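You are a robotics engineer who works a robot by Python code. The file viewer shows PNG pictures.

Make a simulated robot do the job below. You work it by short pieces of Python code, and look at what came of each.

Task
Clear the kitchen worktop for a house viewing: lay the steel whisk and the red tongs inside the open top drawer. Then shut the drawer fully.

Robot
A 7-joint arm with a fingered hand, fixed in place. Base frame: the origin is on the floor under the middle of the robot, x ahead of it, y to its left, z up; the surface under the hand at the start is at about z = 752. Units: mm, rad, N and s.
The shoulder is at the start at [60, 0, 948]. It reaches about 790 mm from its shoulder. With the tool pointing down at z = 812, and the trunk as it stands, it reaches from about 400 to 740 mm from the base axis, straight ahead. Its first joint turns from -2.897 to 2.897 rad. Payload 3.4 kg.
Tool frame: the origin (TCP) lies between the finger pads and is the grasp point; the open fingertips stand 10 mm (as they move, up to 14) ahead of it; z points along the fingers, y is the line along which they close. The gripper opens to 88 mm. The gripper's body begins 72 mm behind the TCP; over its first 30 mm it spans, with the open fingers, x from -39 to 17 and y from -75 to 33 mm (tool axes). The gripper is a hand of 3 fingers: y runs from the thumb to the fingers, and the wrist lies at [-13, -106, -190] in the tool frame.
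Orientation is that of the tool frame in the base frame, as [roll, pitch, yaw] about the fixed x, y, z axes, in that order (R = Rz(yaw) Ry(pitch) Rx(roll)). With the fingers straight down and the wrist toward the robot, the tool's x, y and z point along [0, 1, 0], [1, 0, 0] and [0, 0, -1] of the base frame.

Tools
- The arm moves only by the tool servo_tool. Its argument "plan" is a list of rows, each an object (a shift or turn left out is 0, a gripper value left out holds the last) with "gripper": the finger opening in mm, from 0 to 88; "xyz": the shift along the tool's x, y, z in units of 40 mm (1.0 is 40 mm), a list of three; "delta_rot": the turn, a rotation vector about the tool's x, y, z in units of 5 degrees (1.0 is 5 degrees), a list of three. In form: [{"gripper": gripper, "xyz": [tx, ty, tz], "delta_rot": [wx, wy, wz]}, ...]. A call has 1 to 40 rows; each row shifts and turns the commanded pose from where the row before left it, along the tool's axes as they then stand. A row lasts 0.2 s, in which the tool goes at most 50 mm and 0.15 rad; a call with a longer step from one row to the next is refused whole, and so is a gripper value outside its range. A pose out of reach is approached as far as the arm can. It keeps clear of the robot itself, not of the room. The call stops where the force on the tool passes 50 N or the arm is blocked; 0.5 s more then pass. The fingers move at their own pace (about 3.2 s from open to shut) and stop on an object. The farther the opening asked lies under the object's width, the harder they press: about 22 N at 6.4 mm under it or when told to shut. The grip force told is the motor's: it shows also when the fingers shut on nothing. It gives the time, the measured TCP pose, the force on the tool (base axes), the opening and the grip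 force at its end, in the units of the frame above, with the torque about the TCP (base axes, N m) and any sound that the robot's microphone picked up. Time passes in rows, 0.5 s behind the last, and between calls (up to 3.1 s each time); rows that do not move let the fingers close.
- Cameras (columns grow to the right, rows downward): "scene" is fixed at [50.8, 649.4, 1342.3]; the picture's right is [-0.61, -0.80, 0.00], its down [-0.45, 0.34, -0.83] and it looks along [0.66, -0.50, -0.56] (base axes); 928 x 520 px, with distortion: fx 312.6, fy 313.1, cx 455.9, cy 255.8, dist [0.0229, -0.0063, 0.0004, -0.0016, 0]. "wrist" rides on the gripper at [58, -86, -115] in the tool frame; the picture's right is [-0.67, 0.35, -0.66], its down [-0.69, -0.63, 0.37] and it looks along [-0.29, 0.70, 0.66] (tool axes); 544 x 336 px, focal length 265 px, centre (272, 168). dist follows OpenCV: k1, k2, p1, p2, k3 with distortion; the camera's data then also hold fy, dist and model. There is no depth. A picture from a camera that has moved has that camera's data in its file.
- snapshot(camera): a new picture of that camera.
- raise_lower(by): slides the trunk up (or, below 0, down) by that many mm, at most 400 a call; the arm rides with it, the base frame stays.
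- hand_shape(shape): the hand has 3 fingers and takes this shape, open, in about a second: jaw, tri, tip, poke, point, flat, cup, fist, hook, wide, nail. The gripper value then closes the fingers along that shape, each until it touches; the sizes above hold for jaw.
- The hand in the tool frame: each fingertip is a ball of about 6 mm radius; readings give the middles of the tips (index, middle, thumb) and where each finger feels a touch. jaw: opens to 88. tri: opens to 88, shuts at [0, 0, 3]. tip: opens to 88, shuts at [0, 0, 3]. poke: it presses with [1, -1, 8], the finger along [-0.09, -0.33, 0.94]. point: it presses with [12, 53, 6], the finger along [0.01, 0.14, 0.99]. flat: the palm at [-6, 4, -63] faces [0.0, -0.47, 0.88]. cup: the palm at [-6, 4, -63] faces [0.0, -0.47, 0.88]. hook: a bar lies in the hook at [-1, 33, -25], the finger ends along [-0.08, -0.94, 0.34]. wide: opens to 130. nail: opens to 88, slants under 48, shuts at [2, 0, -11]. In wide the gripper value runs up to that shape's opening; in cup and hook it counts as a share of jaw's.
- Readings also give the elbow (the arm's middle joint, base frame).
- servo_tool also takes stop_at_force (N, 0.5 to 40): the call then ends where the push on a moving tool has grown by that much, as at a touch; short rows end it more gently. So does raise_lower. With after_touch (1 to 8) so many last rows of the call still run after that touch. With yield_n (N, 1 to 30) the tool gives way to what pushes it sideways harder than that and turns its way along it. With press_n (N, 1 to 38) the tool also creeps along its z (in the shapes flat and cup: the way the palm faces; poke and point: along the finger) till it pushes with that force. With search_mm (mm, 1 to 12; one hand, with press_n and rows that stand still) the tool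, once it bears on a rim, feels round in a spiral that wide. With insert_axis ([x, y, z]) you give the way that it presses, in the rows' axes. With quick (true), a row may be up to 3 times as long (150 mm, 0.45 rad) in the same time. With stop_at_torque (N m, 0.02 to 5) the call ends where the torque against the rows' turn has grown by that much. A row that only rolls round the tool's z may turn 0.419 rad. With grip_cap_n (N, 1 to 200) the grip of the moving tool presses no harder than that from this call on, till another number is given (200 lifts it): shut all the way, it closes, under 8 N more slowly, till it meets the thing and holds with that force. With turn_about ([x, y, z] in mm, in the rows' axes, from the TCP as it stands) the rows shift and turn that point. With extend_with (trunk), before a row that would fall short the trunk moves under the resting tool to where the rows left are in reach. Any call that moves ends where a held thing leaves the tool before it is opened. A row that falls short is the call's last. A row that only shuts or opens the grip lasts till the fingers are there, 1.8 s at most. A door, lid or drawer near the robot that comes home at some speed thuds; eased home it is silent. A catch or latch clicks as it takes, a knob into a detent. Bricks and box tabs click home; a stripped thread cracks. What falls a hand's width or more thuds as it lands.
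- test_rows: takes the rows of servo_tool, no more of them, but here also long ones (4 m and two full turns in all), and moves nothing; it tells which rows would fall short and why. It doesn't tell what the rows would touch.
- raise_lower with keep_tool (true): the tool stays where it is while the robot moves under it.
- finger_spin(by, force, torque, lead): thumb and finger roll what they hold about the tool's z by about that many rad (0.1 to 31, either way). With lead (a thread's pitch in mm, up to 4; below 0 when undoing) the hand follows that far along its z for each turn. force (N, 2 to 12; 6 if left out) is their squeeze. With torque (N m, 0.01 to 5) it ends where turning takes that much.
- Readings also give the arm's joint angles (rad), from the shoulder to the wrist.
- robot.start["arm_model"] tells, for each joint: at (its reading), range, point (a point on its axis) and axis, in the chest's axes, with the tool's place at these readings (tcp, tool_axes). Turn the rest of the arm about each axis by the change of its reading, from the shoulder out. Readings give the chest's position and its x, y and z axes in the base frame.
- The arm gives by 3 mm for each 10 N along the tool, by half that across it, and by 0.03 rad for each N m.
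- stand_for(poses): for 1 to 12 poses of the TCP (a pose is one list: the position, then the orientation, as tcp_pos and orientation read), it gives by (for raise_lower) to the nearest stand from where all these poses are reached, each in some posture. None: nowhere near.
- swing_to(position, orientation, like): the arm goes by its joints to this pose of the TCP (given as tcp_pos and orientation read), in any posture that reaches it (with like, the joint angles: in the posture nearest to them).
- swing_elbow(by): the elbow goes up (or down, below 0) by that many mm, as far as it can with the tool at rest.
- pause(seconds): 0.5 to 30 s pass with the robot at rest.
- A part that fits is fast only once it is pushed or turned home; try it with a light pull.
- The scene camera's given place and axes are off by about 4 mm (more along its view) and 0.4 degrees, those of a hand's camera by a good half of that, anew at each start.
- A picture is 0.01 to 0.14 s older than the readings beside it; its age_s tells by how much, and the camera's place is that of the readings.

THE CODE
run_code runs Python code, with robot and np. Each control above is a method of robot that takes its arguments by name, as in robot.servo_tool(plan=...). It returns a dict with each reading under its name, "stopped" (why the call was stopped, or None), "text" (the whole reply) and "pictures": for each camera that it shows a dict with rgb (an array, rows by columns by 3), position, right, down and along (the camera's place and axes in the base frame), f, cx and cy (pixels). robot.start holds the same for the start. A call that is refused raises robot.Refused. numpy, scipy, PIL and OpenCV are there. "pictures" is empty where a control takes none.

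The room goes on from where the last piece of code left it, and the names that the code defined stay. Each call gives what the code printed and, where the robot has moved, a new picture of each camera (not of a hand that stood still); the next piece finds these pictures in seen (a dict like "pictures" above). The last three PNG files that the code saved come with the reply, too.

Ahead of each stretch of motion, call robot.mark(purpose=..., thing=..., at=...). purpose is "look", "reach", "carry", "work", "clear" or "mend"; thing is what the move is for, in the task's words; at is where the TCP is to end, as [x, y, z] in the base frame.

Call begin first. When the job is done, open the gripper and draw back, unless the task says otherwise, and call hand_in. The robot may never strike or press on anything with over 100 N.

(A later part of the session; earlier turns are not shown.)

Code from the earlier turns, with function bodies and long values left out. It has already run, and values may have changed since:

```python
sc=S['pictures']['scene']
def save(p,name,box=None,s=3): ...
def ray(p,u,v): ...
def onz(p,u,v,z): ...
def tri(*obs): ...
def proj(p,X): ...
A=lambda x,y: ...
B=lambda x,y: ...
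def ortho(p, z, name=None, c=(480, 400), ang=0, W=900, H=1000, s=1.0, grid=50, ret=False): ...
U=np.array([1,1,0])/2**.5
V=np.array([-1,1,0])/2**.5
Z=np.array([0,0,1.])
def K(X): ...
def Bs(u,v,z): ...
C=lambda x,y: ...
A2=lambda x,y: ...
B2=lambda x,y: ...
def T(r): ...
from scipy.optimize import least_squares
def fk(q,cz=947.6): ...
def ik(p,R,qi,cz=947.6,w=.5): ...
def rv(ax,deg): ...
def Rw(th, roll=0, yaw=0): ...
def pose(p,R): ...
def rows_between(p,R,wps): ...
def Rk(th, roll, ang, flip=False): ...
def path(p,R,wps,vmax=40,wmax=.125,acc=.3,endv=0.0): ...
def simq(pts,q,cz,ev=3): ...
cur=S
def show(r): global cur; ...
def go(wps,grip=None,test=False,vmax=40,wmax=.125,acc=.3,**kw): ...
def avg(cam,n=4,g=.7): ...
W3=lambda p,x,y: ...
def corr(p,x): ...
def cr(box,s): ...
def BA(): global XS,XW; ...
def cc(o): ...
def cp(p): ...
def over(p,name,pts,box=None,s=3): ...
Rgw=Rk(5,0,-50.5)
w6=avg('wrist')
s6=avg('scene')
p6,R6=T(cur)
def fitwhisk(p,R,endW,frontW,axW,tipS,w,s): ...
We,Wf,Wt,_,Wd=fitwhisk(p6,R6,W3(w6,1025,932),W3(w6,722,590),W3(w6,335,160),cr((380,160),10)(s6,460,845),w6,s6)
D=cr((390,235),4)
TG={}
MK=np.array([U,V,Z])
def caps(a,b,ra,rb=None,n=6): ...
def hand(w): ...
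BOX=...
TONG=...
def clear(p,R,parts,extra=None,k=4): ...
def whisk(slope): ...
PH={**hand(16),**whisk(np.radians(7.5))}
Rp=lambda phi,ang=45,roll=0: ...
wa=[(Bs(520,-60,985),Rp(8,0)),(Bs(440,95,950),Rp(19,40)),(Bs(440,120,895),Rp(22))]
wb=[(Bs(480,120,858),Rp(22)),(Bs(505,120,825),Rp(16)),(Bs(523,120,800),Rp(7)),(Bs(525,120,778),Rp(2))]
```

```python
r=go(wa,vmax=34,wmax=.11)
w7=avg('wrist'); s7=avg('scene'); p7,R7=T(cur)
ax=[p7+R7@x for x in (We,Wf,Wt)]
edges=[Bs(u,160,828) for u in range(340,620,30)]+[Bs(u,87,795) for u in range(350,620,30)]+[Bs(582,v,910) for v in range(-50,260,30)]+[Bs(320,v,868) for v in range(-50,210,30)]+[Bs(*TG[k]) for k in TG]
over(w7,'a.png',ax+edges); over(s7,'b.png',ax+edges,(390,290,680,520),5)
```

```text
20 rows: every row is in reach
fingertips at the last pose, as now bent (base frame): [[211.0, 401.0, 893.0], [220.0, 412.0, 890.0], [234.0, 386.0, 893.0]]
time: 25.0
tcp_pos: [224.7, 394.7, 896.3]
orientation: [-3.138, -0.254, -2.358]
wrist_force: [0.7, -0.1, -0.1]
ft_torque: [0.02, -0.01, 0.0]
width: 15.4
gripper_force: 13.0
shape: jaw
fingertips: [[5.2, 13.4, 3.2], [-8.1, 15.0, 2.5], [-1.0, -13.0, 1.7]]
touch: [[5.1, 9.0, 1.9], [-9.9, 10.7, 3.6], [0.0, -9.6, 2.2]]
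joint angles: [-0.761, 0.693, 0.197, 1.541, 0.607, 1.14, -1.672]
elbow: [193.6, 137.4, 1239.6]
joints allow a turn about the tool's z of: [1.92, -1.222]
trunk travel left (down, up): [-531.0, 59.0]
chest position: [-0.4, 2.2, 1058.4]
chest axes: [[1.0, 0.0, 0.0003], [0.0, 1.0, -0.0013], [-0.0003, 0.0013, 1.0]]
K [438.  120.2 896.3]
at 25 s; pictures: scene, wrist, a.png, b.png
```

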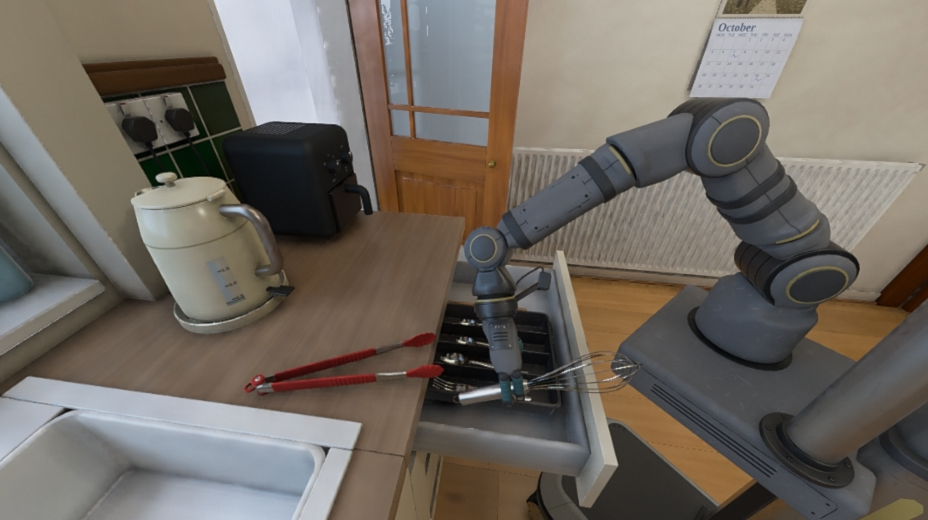

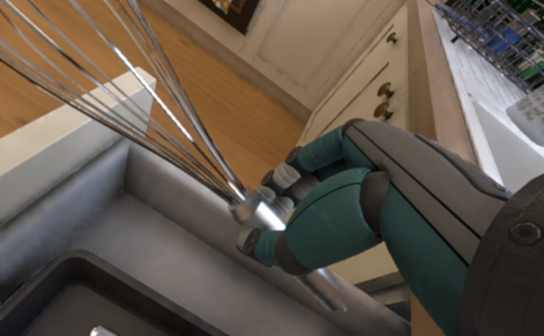

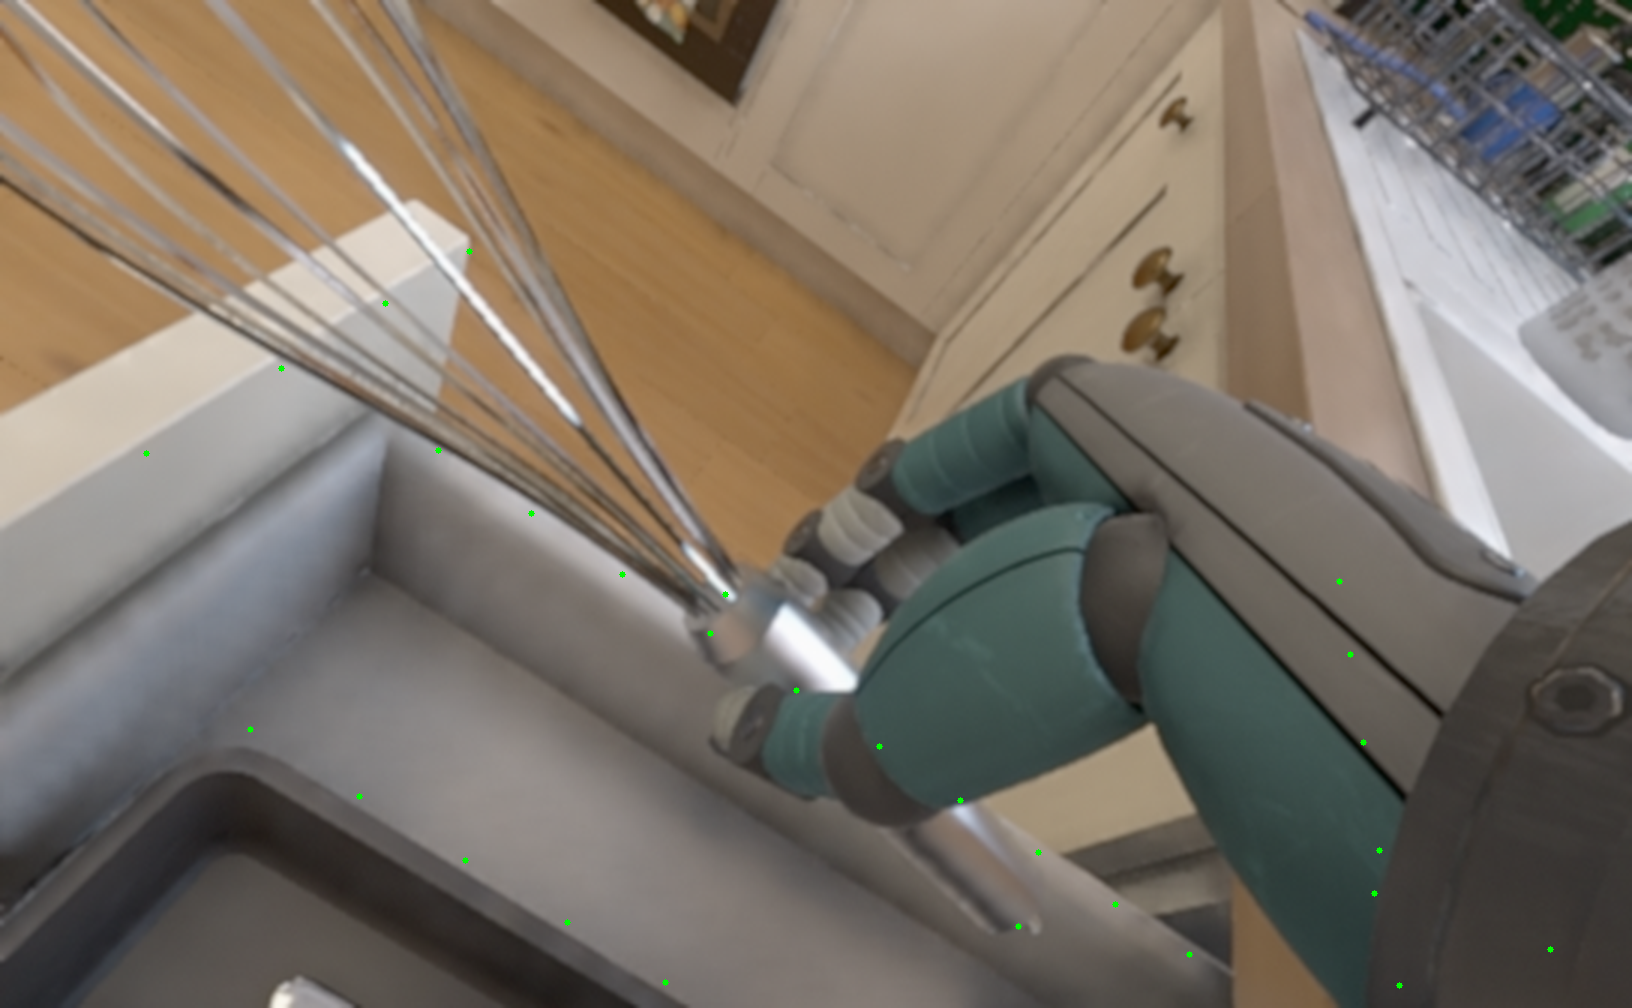

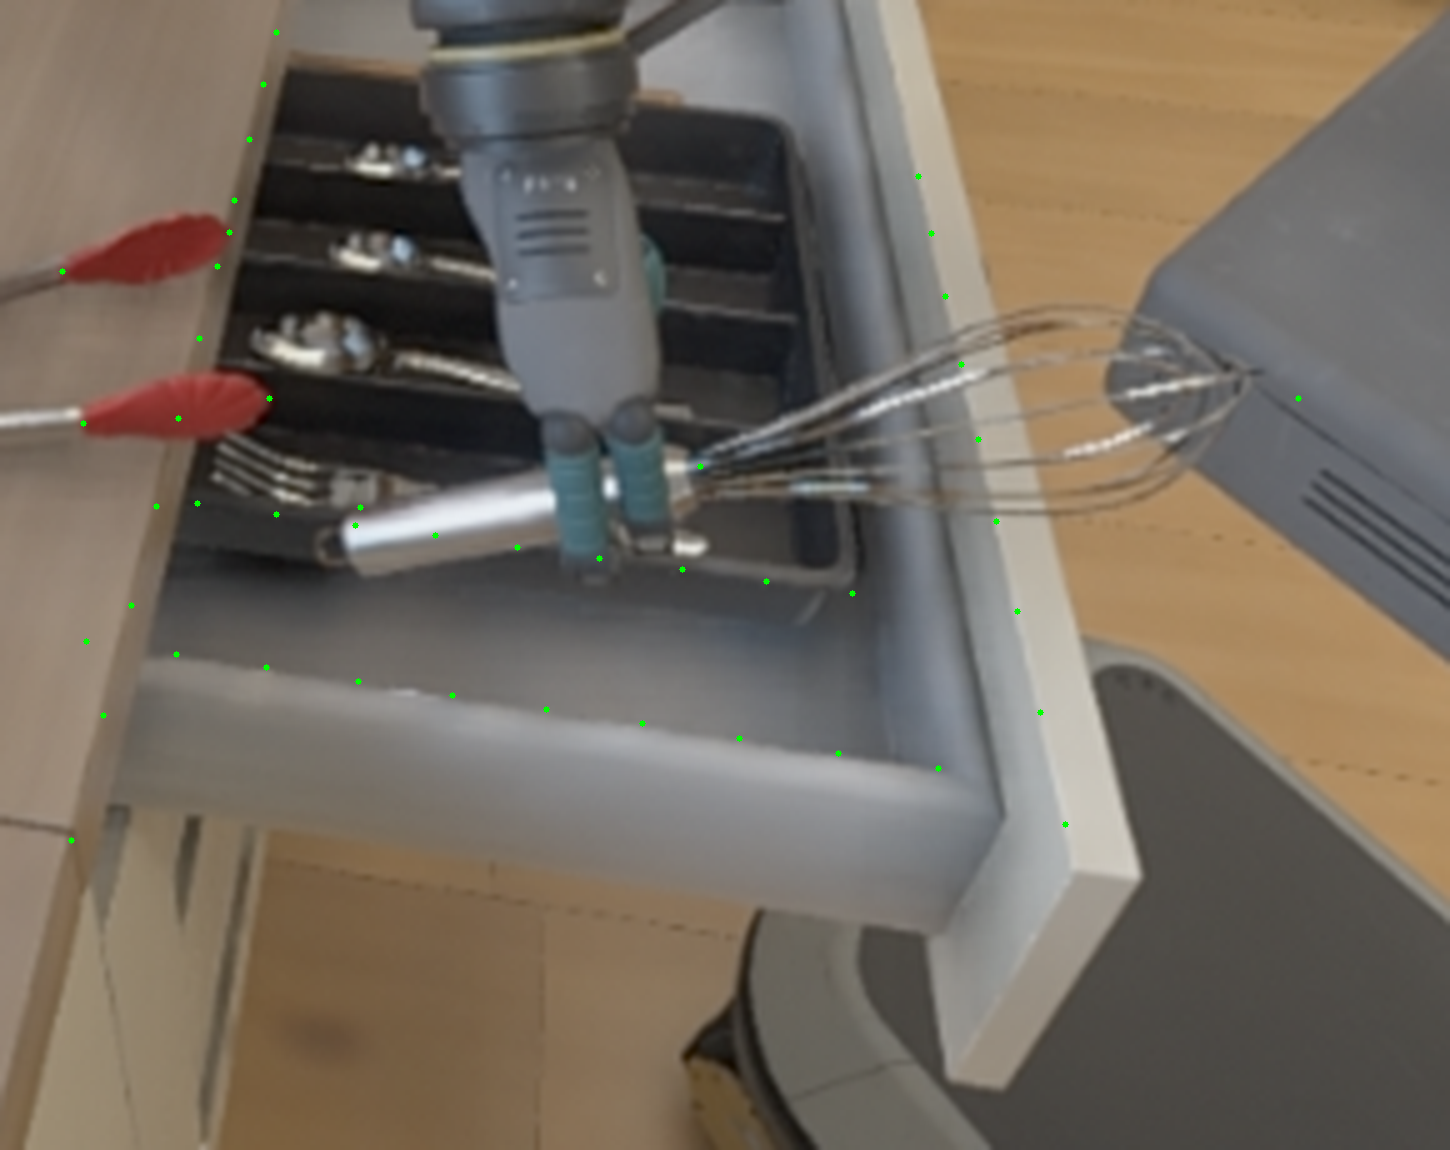

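```python
Sc=cr((390,290),5)
print('panel corner',K(tri(cc(W3(w7,470,243)),cc(Sc(s7,1075,875)))[0]),K(tri(cc(W3(w7,416,198)),cc(Sc(s7,1141,877)))[0]))
print('floor corner',K(onz(*cc(W3(w7,372,572)),752)),K(onz(*cc(W3(w7,900,930)),752)))
print('fork end',tri(cc(W3(w7,280,985)),cc(Sc(s7,708,546))))
for z in (790,795,800): print('rim',z,K(onz(*cc(W3(w7,450,862)),z)),K(onz(*cc(Sc(s7,760,581)),z)))
for z in (822,827,832): print('wall',z,K(onz(*cc(W3(w7,560,535)),z)),K(onz(*cc(Sc(s7,740,742)),z)))
def toolX(X): return (R7.T@(X-p7)).round(1)
e=tri(cc(W3(w7,1016,918)),cc(Sc(s7,352,546))); f=tri(cc(W3(w7,722,593)),cc(Sc(s7,698,478))); print(e,f,toolX(e[0]),toolX(f[0]))
def rr(x):
    d=np.array([1,x[0],x[1]]);d/=np.linalg.norm(d);o=np.array([0,x[2],x[3]]); g=lambda c,t,o_:proj(cp(c),p7+R7@(o+t*d))[0]-o_[1:]
    return np.r_[g(w7,x[4],W3(w7,1016,918)),g(s7,x[4],Sc(s7,352,546)),g(w7,x[5],W3(w7,722,593)),g(s7,x[5],Sc(s7,698,478)),g(s7,x[6],Sc(s7,1255,378)),g(s7,x[7],Sc(s7,1070,410)),g(w7,x[8],W3(w7,400,275))*.5]
r_=least_squares(rr,[0,-.1,0,0,-94,19,175,130,90]); print(r_.x.round(3),r_.fun.round(1))
x=r_.x; Wd=np.array([1,x[0],x[1]]);Wd/=np.linalg.norm(Wd);Wo=np.array([0,x[2],x[3]])
for px in ((1065,305),(1075,516)):
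    o,d=ray(*cc(Sc(s7,*px))); n=np.cross(d,R7@Wd); print('radius',abs((o-p7-R7@Wo)@n)/np.linalg.norm(n))
for u in (582,): 
    for px in ((1222,200),(1278,190)):
        o,d=ray(*cc(W3(w7,*px))); print('worktop edge',K(o+d*(u-o@U)/(d@U)))
```

```text
panel corner [316.2 199.1 861.1] [299.7 198.1 864.1]
floor corner [329.9 154.5 752. ] [552.9 148.9 752. ]
fork end (array([240.8, 313.1, 754.4]), [1.4, 1.4])
rim 790 [407.4  86.  790. ] [381.3  84.3 790. ]
rim 795 [407.4  84.9 795. ] [382.3  87.3 795. ]
rim 800 [407.4  83.9 800. ] [383.3  90.4 800. ]
wall 822 [379.1 163.  822. ] [398.7 158.3 822. ]
wall 827 [379.9 159.8 827. ] [399.6 160.8 827. ]
wall 832 [380.6 156.7 832. ] [400.6 163.3 832. ]
(array([283.7, 463.5, 850.4]), [2.2, 2.2]) (array([211.1, 383.5, 901.7]), [0.2, 0.2]) [-99.    7.2  21.7] [18.3  1.7 -0.8]
[-5.50000e-02 -1.79000e-01  1.58500e+00  2.79500e+00 -1.02187e+02
  1.89890e+01  1.76840e+02  1.27953e+02  9.18710e+01] [-0.1 -1.4 -1.9 -1.3 -1.3  1.4  0.3 -0.5  0.   0.1  0.   0.1  1.4 -1.3]
radius 27.841420059998278
radius 26.719747423792878
worktop edge [582.  668.4 867.1]
worktop edge [582.  595.1 908.4]
at 25 s; pictures: none, as the robot has not moved
```

```python
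def whisk(slope,yaw):
    d=np.array([1,np.tan(np.radians(yaw)),-np.tan(np.radians(slope))]); d/=np.linalg.norm(d); o=np.array([0,1,2.])
    return {'handle':np.array(caps(o-98*d,o+12*d,11,10,10)),'balloon':np.array(caps(o+25*d,o+125*d,7,28,8)+caps(o+132*d,o+155*d,28,23,3))}
PH={**hand(16),**whisk(9,-2.5)}
BOX['panel']=(300,319,-328,201,720,866); BOX['top']=(582,1200,-398,900,868,910); BOX['tray']=(345,700,-152,86,752,794)
Rp=lambda phi,ang=42.2,roll=0: Rk(9-phi,roll,ang)
wb=[(Bs(472,120,852),Rp(24,43)),(Bs(497,120,822),Rp(20)),(Bs(514,120,806),Rp(13)),(Bs(520,120,798),Rp(6))]
for w in path(p7,R7,wb,vmax=16,wmax=.07): print(K(w[0]),clear(w[0],w[1],PH,TONG,6),K(w[0]+w[1]@PH['handle'][0,:3]))
```

```text
[439.5 120.2 894.2] [(32, 'handle', 'Lwall'), (44, 'handle', 'top'), (48, 'balloon', 'panel'), (56, 'handle', 'x'), (60, 'fing', 'Lwall'), (60, 'handle', 'rail')] [528.8 125.  853. ]
[443.7 120.2 888.6] [(29, 'handle', 'Lwall'), (42, 'handle', 'top'), (44, 'balloon', 'panel'), (55, 'fing', 'Lwall'), (55, 'handle', 'tray'), (56, 'handle', 'rail')] [532.8 124.6 847.1]
[450.5 120.1 879.5] [(26, 'handle', 'Lwall'), (37, 'balloon', 'panel'), (41, 'handle', 'top'), (47, 'fing', 'Lwall'), (47, 'handle', 'tray'), (50, 'handle', 'rail')] [539.5 123.8 837.8]
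[459.6 120.  867.7] [(26, 'handle', 'Lwall'), (29, 'balloon', 'panel'), (37, 'fing', 'Lwall'), (38, 'handle', 'tray'), (43, 'handle', 'top'), (43, 'palm', 'x')] [548.6 123.  825.9]
[469.  120.  855.7] [(23, 'balloon', 'panel'), (27, 'handle', 'Lwall'), (29, 'fing', 'Lwall'), (30, 'handle', 'tray'), (33, 'palm', 'x'), (41, 'fing', 'x')] [558.  122.3 814. ]
[478.5 120.  843.8] [(18, 'balloon', 'panel'), (22, 'fing', 'Lwall'), (25, 'palm', 'x'), (26, 'handle', 'tray'), (27, 'handle', 'Lwall'), (31, 'wrist', 'x')] [567.9 121.7 802.7]
[488.1 120.  832. ] [(10, 'balloon', 'panel'), (16, 'fing', 'Lwall'), (20, 'palm', 'x'), (22, 'wrist', 'x'), (24, 'handle', 'tray'), (28, 'handle', 'Lwall')] [578.6 121.1 793.4]
[498.3 120.  820.7] [(10, 'balloon', 'panel'), (12, 'fing', 'Lwall'), (14, 'wrist', 'x'), (19, 'palm', 'x'), (23, 'balloon', 'Lwall'), (24, 'balloon', 'fwall')] [590.3 120.7 785.8]
[508.5 120.  811.3] [(8, 'fing', 'Lwall'), (10, 'wrist', 'x'), (13, 'balloon', 'fwall'), (14, 'balloon', 'Lwall'), (17, 'balloon', 'panel'), (19, 'palm', 'x')] [602.6 120.6 782.3]
[514.6 120.  805.2] [(5, 'fing', 'Lwall'), (9, 'balloon', 'fwall'), (10, 'balloon', 'Lwall'), (11, 'wrist', 'x'), (17, 'thumb', 'tray'), (20, 'wrist', 'top')] [610.3 120.6 782.1]
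[517.8 120.  801.4] [(3, 'fing', 'Lwall'), (10, 'balloon', 'Lwall'), (10, 'balloon', 'fwall'), (14, 'wrist', 'x'), (15, 'thumb', 'tray'), (16, 'balloon', 'tray')] [614.4 120.5 782.9]
[519.4 120.  799.3] [(3, 'fing', 'Lwall'), (10, 'balloon', 'Lwall'), (11, 'balloon', 'fwall'), (13, 'balloon', 'tray'), (13, 'thumb', 'tray'), (17, 'wrist', 'x')] [616.6 120.5 784.1]
[519.9 120.  798.3] [(3, 'fing', 'Lwall'), (10, 'balloon', 'Lwall'), (11, 'balloon', 'fwall'), (11, 'balloon', 'tray'), (13, 'thumb', 'tray'), (19, 'wrist', 'x')] [617.4 120.5 785.2]
[520. 120. 798.] [(3, 'fing', 'Lwall'), (10, 'balloon', 'Lwall'), (11, 'balloon', 'fwall'), (11, 'balloon', 'tray'), (13, 'thumb', 'tray'), (20, 'wrist', 'x')] [617.6 120.5 785.8]
at 25 s; pictures: none, as the robot has not moved
```

```python
wb=[(Bs(472,119.5,852),Rp(24,43)),(Bs(497,119,822),Rp(20)),(Bs(514,119,806),Rp(13)),(Bs(520,119,798),Rp(6))]
r=go(wb,vmax=16,wmax=.07)
w8=avg('wrist'); s8=avg('scene'); p8,R8=T(cur)
ax=[p8+R8@x for x in (PH['handle'][0,:3],PH['balloon'][7,:3],PH['balloon'][-1,:3])]
over(w8,'a.png',ax+edges); over(s8,'b.png',ax+edges,(390,290,640,500),6)
```

```text
14 rows: every row is in reach
fingertips at the last pose, as now bent (base frame): [[271.0, 459.0, 793.0], [280.0, 470.0, 794.0], [293.0, 444.0, 794.0]]
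time: 28.3
tcp_pos: [287.2, 450.0, 801.0]
orientation: [3.114, 0.062, -2.409]
wrist_force: [5.5, -13.8, 12.2]
ft_torque: [0.77, 0.44, 0.08]
width: 15.4
gripper_force: 12.9
shape: jaw
fingertips: [[5.3, 12.2, 2.9], [-8.6, 12.6, 3.2], [0.0, -15.6, 2.2]]
touch: [[4.7, 9.1, 2.1], [-8.7, 41.6, -21.0], [0.8, -11.0, 1.5]]
joint angles: [-0.712, 0.963, 0.248, 1.401, 0.684, 0.777, -1.977]
elbow: [232.3, 157.0, 1179.5]
joints allow a turn about the tool's z of: [3.491, -0.873]
trunk travel left (down, up): [-531.0, 59.0]
chest position: [-0.1, -0.9, 1058.1]
chest axes: [[1.0, -0.0001, 0.0001], [0.0001, 1.0, 0.0011], [-0.0001, -0.0011, 1.0]]
K [521.3 115.1 801. ]
at 28 s; pictures: scene, wrist, a.png, b.png
```

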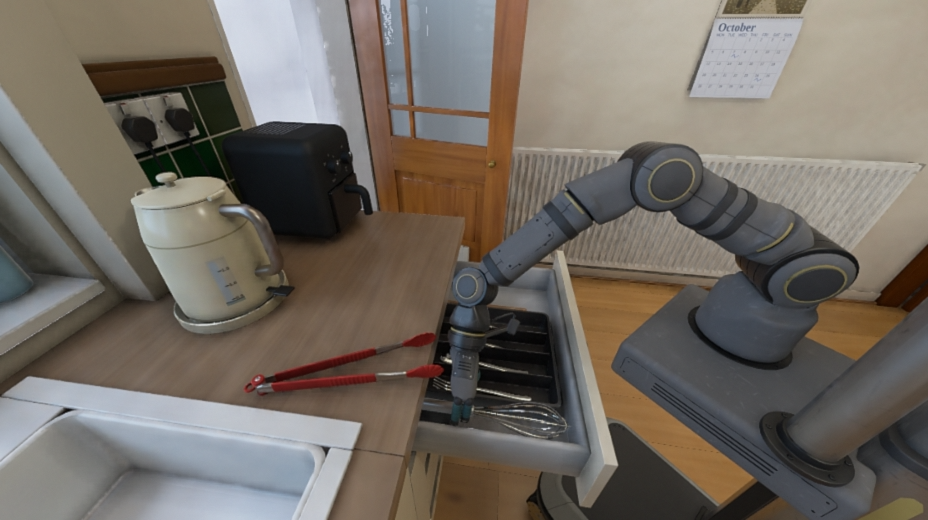

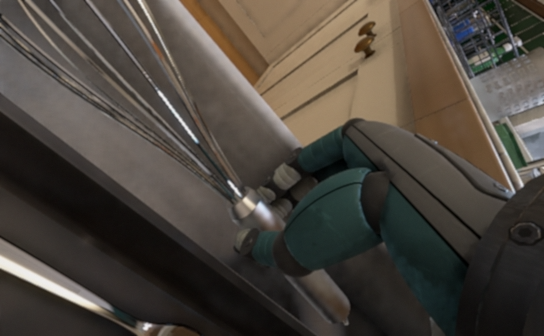

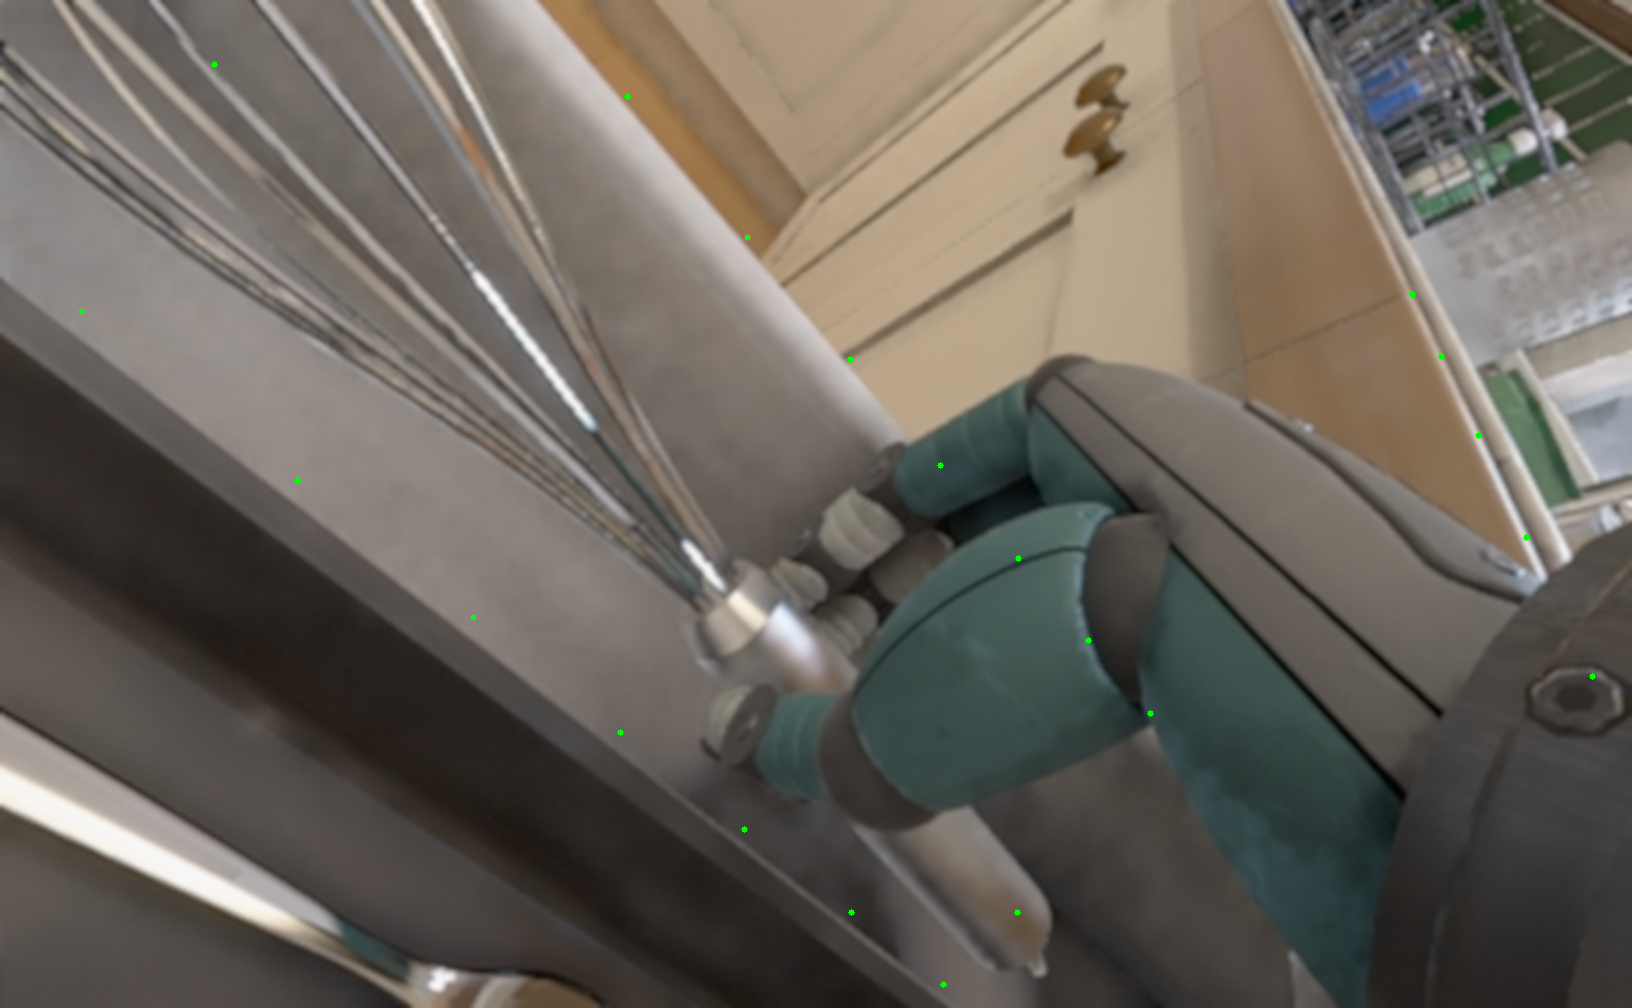

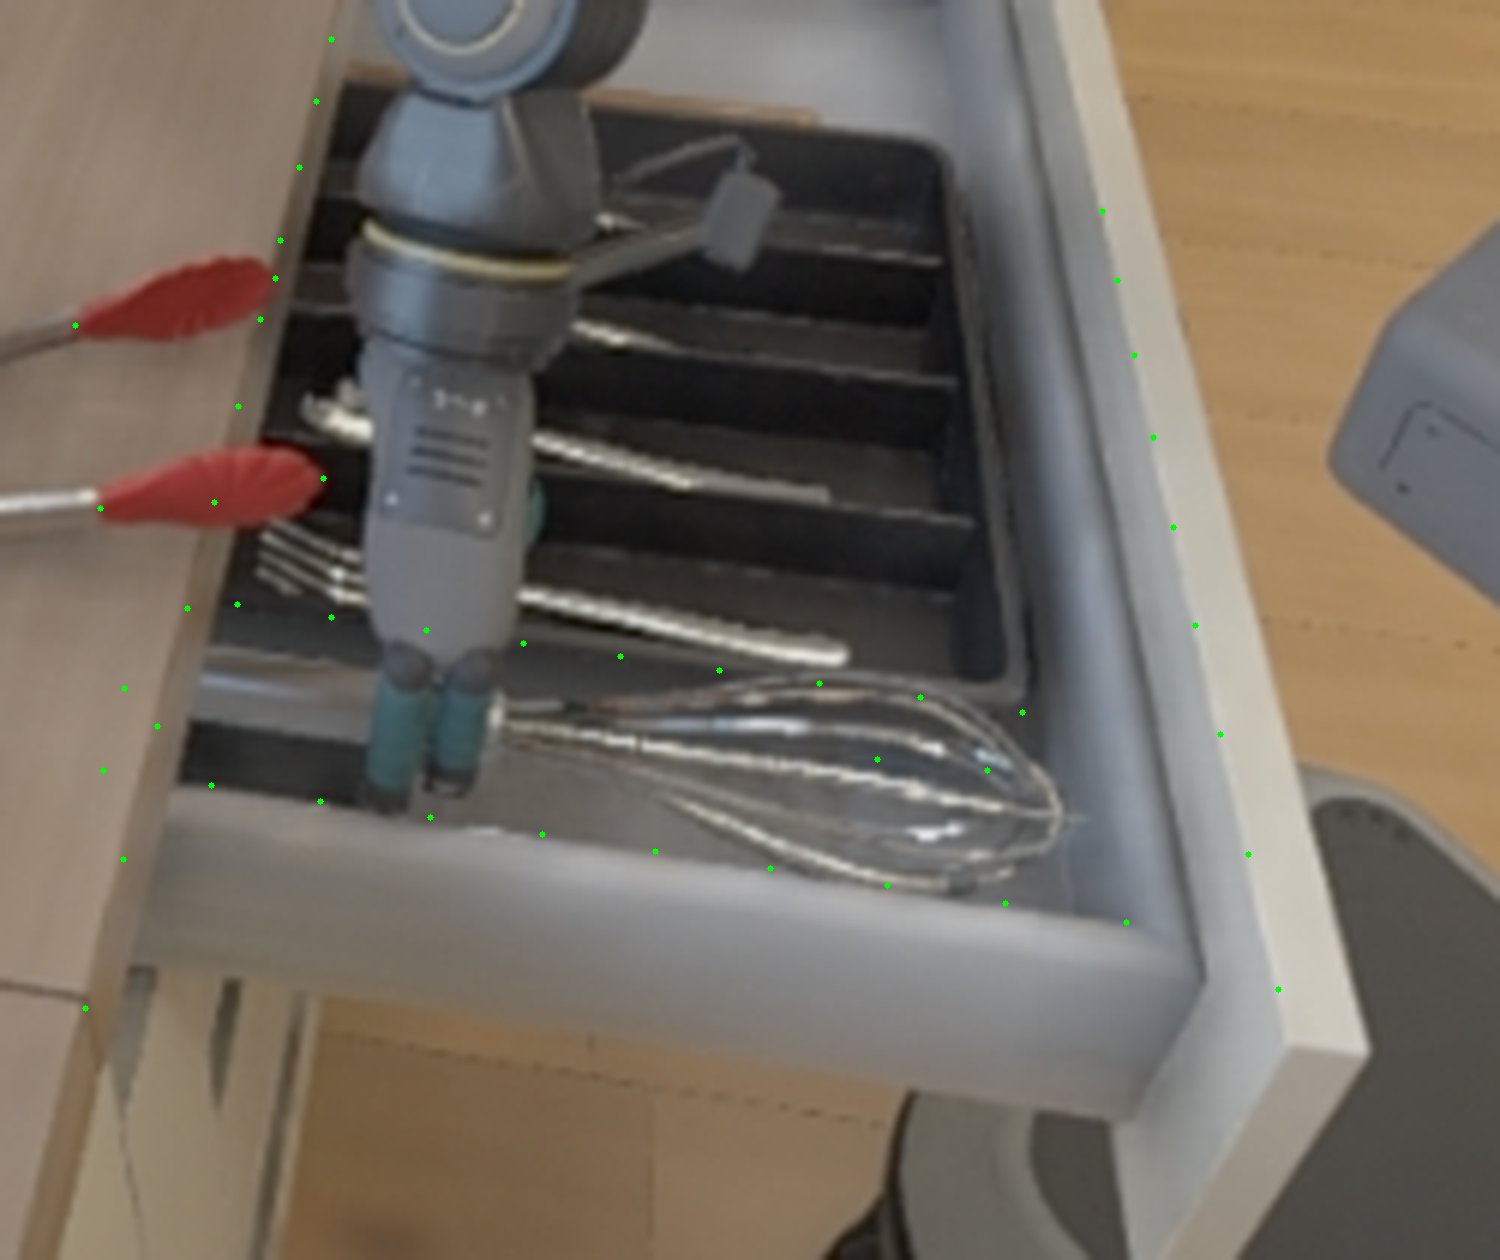

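```python
print(K(p8+R8@np.array([-8.7,41.6,-21])))
r=go([(p8+Bs(0,-8,-1),R8),(p8+Bs(0,-8,-7),rv(U,3)@R8)],vmax=6,wmax=.05,acc=.7)
w9=avg('wrist'); s9=avg('scene'); p9,R9=T(cur)
edges=[Bs(u,157,822) for u in range(340,620,30)]+[Bs(u,84,790) for u in range(350,620,30)]+[Bs(u,157,750) for u in range(350,620,30)]
ax=[p9+R9@x for x in (PH['handle'][0,:3],PH['balloon'][7,:3],PH['balloon'][-1,:3])]
over(w9,'a.png',ax+edges); over(s9,'b.png',ax+edges,(390,290,640,500),6)
```

```text
[530.7 155.7 823.6]
5 rows: every row is in reach
fingertips at the last pose, as now bent (base frame): [[277.0, 453.0, 787.0], [288.0, 462.0, 788.0], [299.0, 436.0, 787.0]]
time: 29.8
tcp_pos: [288.8, 447.8, 789.6]
orientation: [3.092, 0.053, -2.408]
wrist_force: [0.3, 0.5, -0.5]
ft_torque: [-0.03, -0.05, 0.03]
width: 16.2
gripper_force: 14.6
shape: jaw
fingertips: [[5.3, 12.2, 2.9], [-8.5, 14.0, 2.1], [-0.4, -14.0, 1.9]]
touch: [[5.5, 8.9, 2.6], [-9.5, 10.3, 1.2], [0.0, -10.0, 1.9]]
joint angles: [-0.679, 1.0, 0.265, 1.395, 0.695, 0.782, -2.018]
elbow: [238.9, 155.4, 1173.1]
joints allow a turn about the tool's z of: [3.665, -0.873]
trunk travel left (down, up): [-531.0, 59.0]
chest position: [0.1, 0.9, 1056.8]
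chest axes: [[1.0, 0.0002, 0.0002], [-0.0002, 1.0, -0.0013], [-0.0002, 0.0013, 1.0]]
K [520.9 112.4 789.6]
at 30 s; pictures: scene, wrist, a.png, b.png
```

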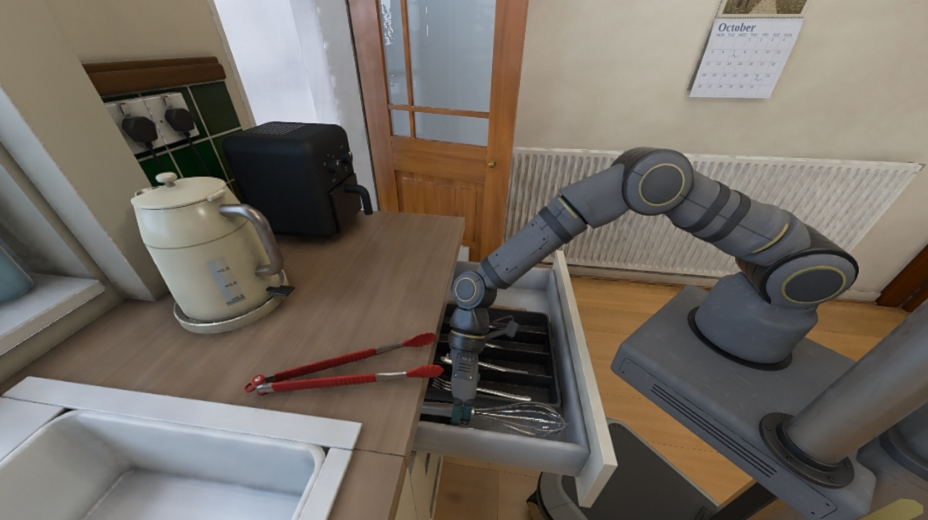

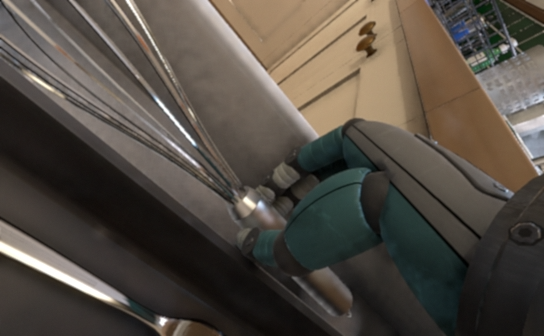

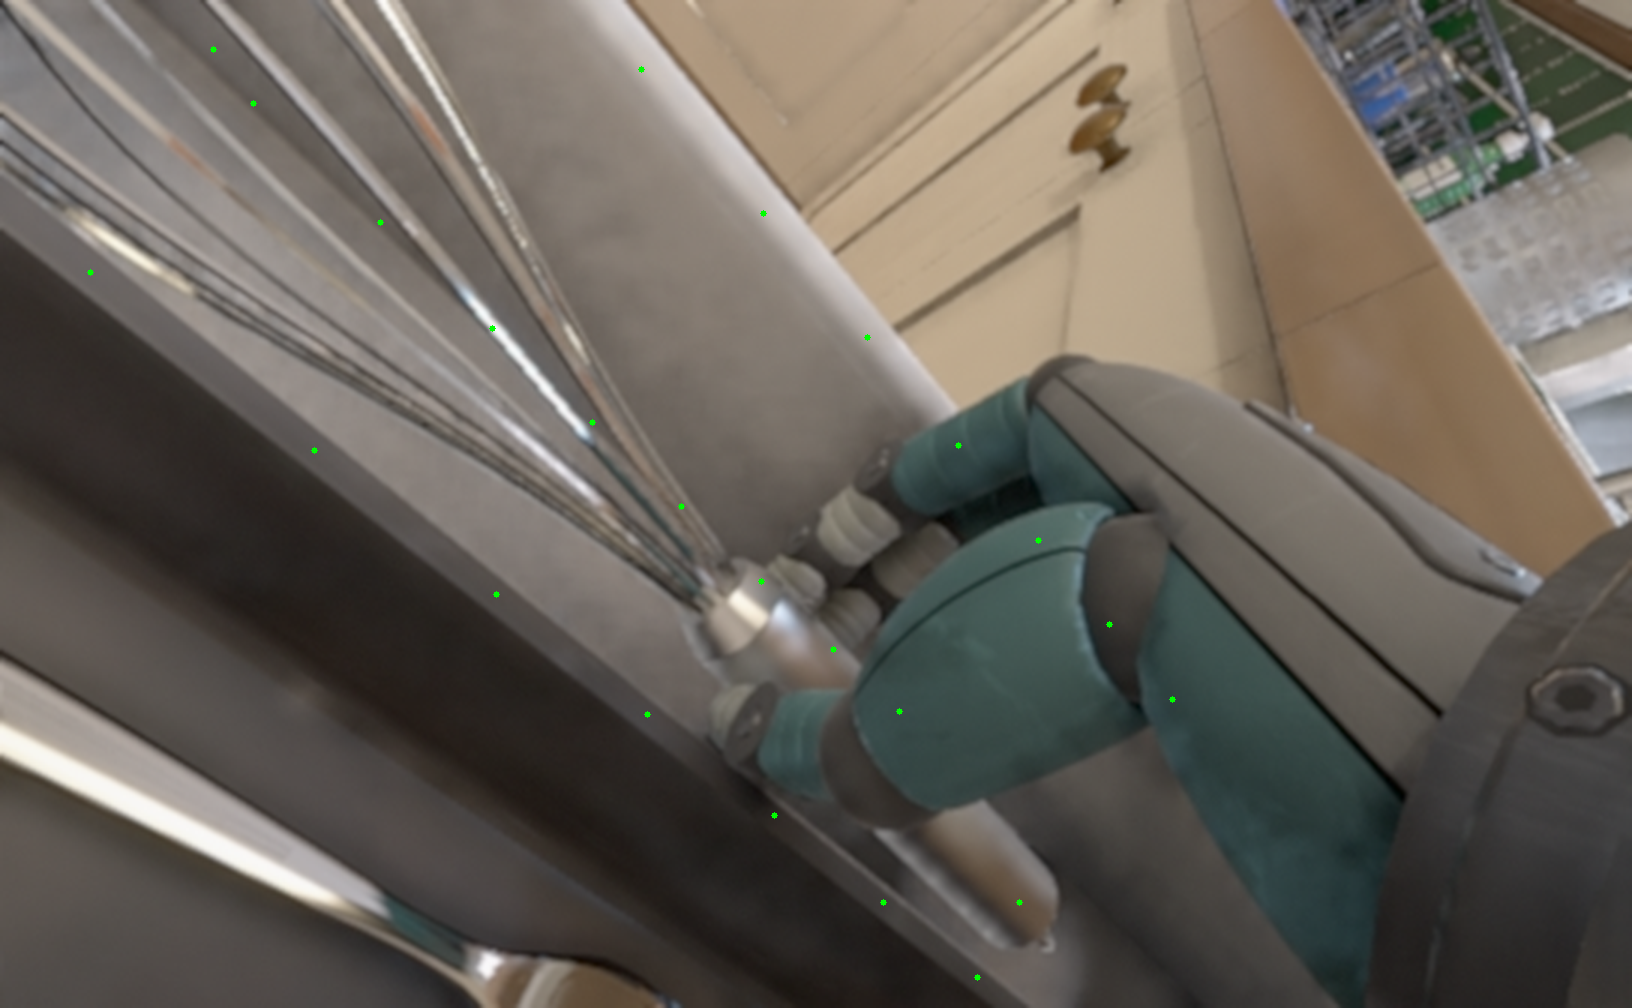

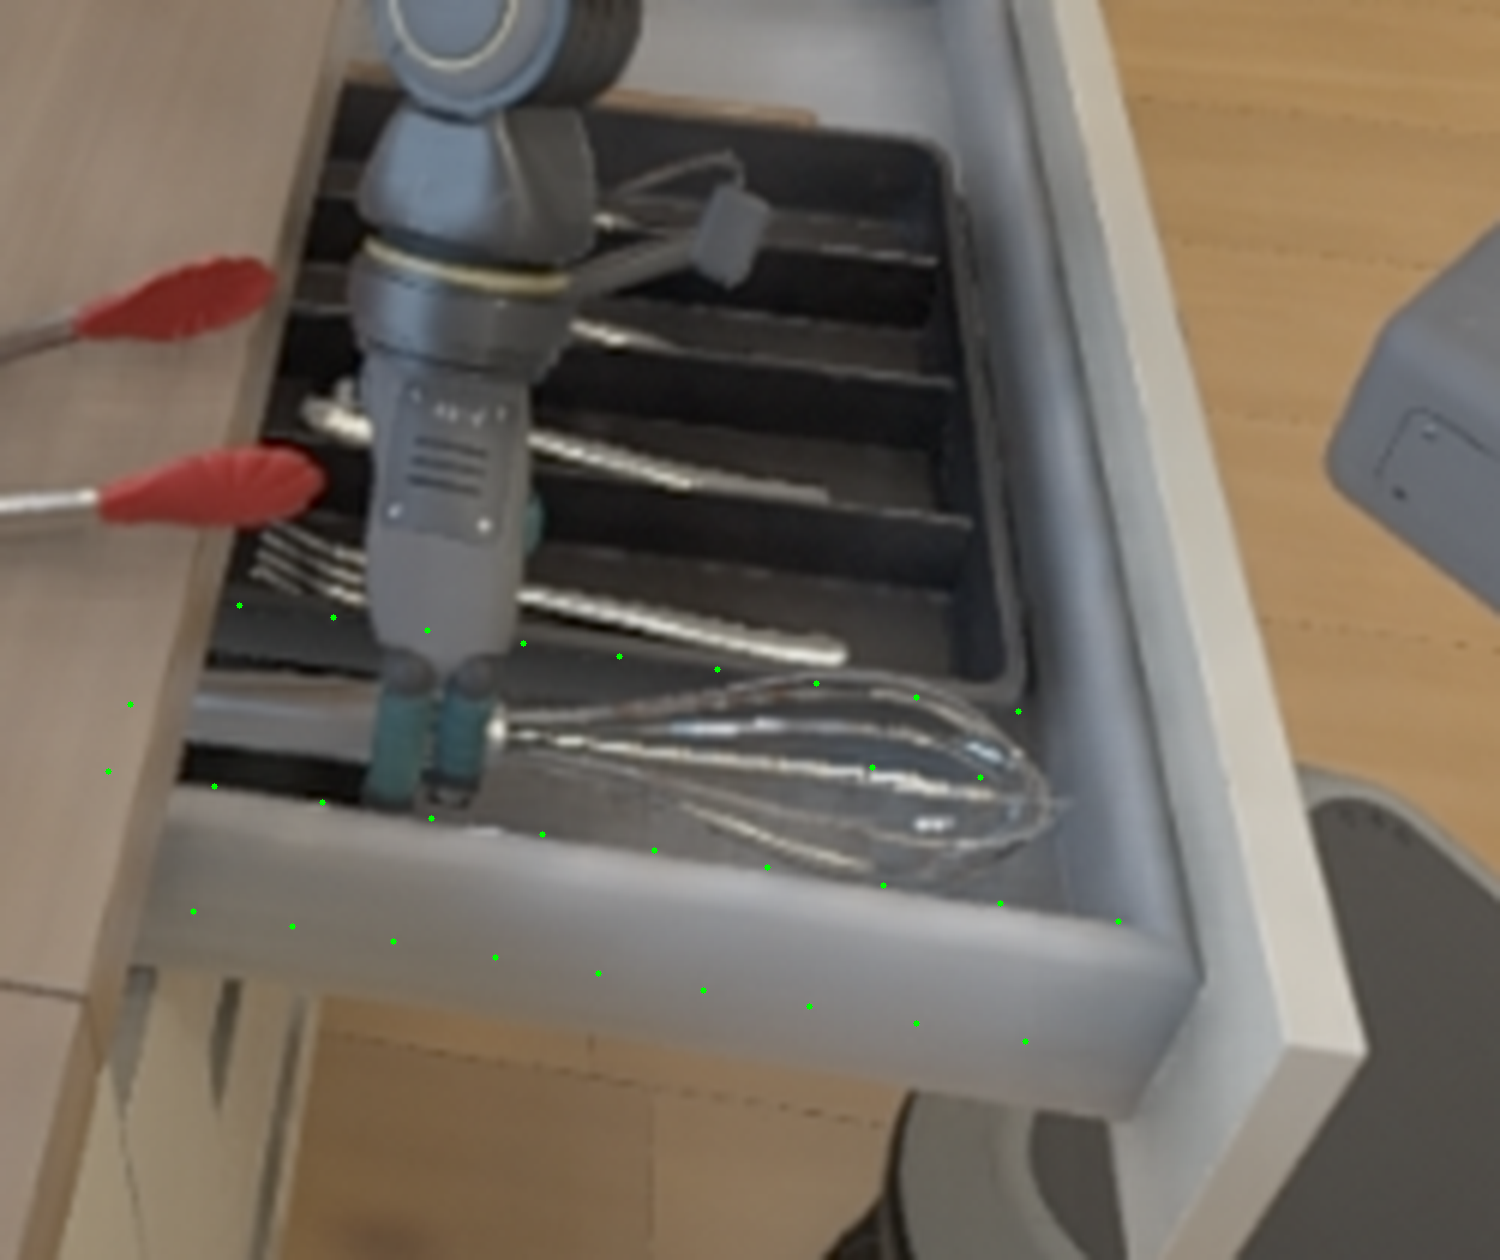

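```python
r=go([(p9+Bs(3,-.5,-12),rv(Z,-3)@rv(V,-5.5)@R9)],vmax=4,wmax=.04,acc=.7,stop_at_force=3)
```

```text
5 rows: every row is in reach
fingertips at the last pose, as now bent (base frame): [[280.0, 455.0, 774.0], [290.0, 466.0, 778.0], [301.0, 438.0, 775.0]]
time: 30.9
tcp_pos: [289.8, 447.1, 788.9]
orientation: [3.092, 0.057, -2.409]
wrist_force: [-0.3, -0.4, -0.7]
ft_torque: [-0.03, -0.01, -0.03]
width: 15.9
gripper_force: 13.9
shape: jaw
fingertips: [[4.8, 12.8, 2.4], [-8.7, 14.5, 2.8], [1.9, -13.4, 2.5]]
touch: [[4.6, 10.4, 2.7], [-9.6, 10.1, 1.8], [1.5, -9.5, 1.6]]
joint angles: [-0.679, 1.004, 0.269, 1.393, 0.693, 0.775, -2.019]
elbow: [235.3, 156.8, 1172.8]
joints allow a turn about the tool's z of: [3.665, -1.047]
trunk travel left (down, up): [-531.0, 59.0]
chest position: [0.2, 0.8, 1056.7]
chest axes: [[1.0, 0.0, 0.0002], [0.0, 1.0, -0.0013], [-0.0002, 0.0013, 1.0]]
stopped in row 3: the force on the tool changed by as much as was asked; the commanded pose now lies on the row's line, as far along as the tool got
K [521.1 111.2 788.9]
at 31 s; pictures: scene, wrist
```

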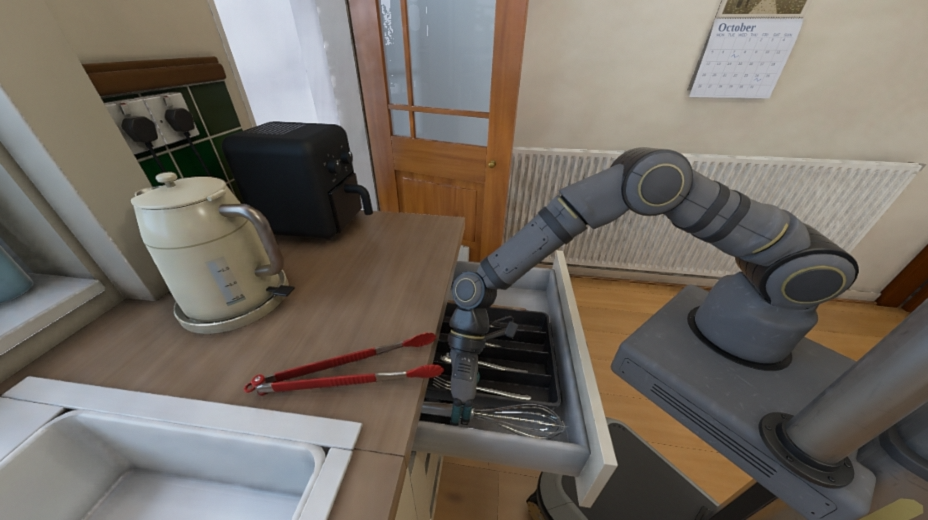

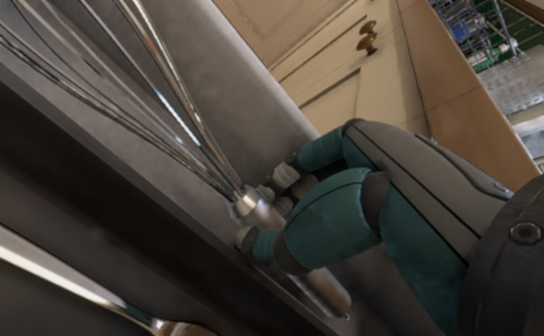

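```python
p,R=T(cur)
r=go([(p+Bs(3,0,1),rv(Z,-2)@rv(V,-8.5)@R)],vmax=4,wmax=.05,acc=.7)
robot.mark(purpose='clear',thing='steel whisk',at=list(map(float,Bs(470,105,900))))
r=robot.servo_tool(plan=[{'gripper':26},{}]); show(r)
w10=avg('wrist'); s10=avg('scene')
over(w10,'a.png',[]); over(s10,'b.png',[],(390,290,640,500),6)
```

```text
5 rows: every row is in reach
fingertips at the last pose, as now bent (base frame): [[280.0, 457.0, 787.0], [290.0, 467.0, 790.0], [300.0, 440.0, 787.0]]
time: 32.5
tcp_pos: [291.0, 448.9, 789.8]
orientation: [3.083, 0.207, -2.447]
wrist_force: [0.6, -0.9, -0.9]
ft_torque: [0.03, 0.04, -0.02]
width: 15.9
gripper_force: 13.3
shape: jaw
fingertips: [[4.8, 12.8, 2.4], [-8.7, 14.5, 2.8], [1.9, -13.4, 2.5]]
touch: [[5.8, 9.9, 3.6], [-9.4, 9.3, 2.5], [1.0, -10.1, 2.3]]
joint angles: [-0.586, 0.944, 0.377, 1.562, 0.782, 0.559, -2.217]
elbow: [244.2, 137.7, 1188.4]
joints allow a turn about the tool's z of: [6.283, -1.92]
trunk travel left (down, up): [-531.0, 59.0]
chest position: [0.2, 0.7, 1056.8]
chest axes: [[1.0, 0.0, 0.0002], [0.0, 1.0, -0.0013], [-0.0002, 0.0013, 1.0]]
K [523.2 111.7 789.8]
time: 34.5
tcp_pos: [292.7, 447.4, 789.8]
orientation: [3.083, 0.203, -2.45]
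wrist_force: [4.8, -4.6, 0.6]
mean force: [2.29, -2.42, -0.5]
ft_torque: [-0.03, 0.06, -0.06]
width: 26.9
gripper_force: 0.0
shape: jaw
fingertips: [[4.3, 18.1, 2.8], [-9.1, 17.6, 3.2], [0.0, -18.7, 2.6]]
touch: [-, [-8.6, 47.5, -27.4], [1.0, -32.7, -9.6]]
joint angles: [-0.585, 0.944, 0.375, 1.562, 0.782, 0.559, -2.215]
elbow: [246.4, 135.0, 1184.9]
joints allow a turn about the tool's z of: [6.283, -1.92]
trunk travel left (down, up): [-531.0, 59.0]
chest position: [1.0, -0.0, 1057.6]
chest axes: [[1.0, -0.0001, -0.0002], [0.0001, 1.0, -0.0008], [0.0002, 0.0008, 1.0]]
K [523.3 109.4 789.8]
at 35 s; pictures: scene, wrist, a.png, b.png
```

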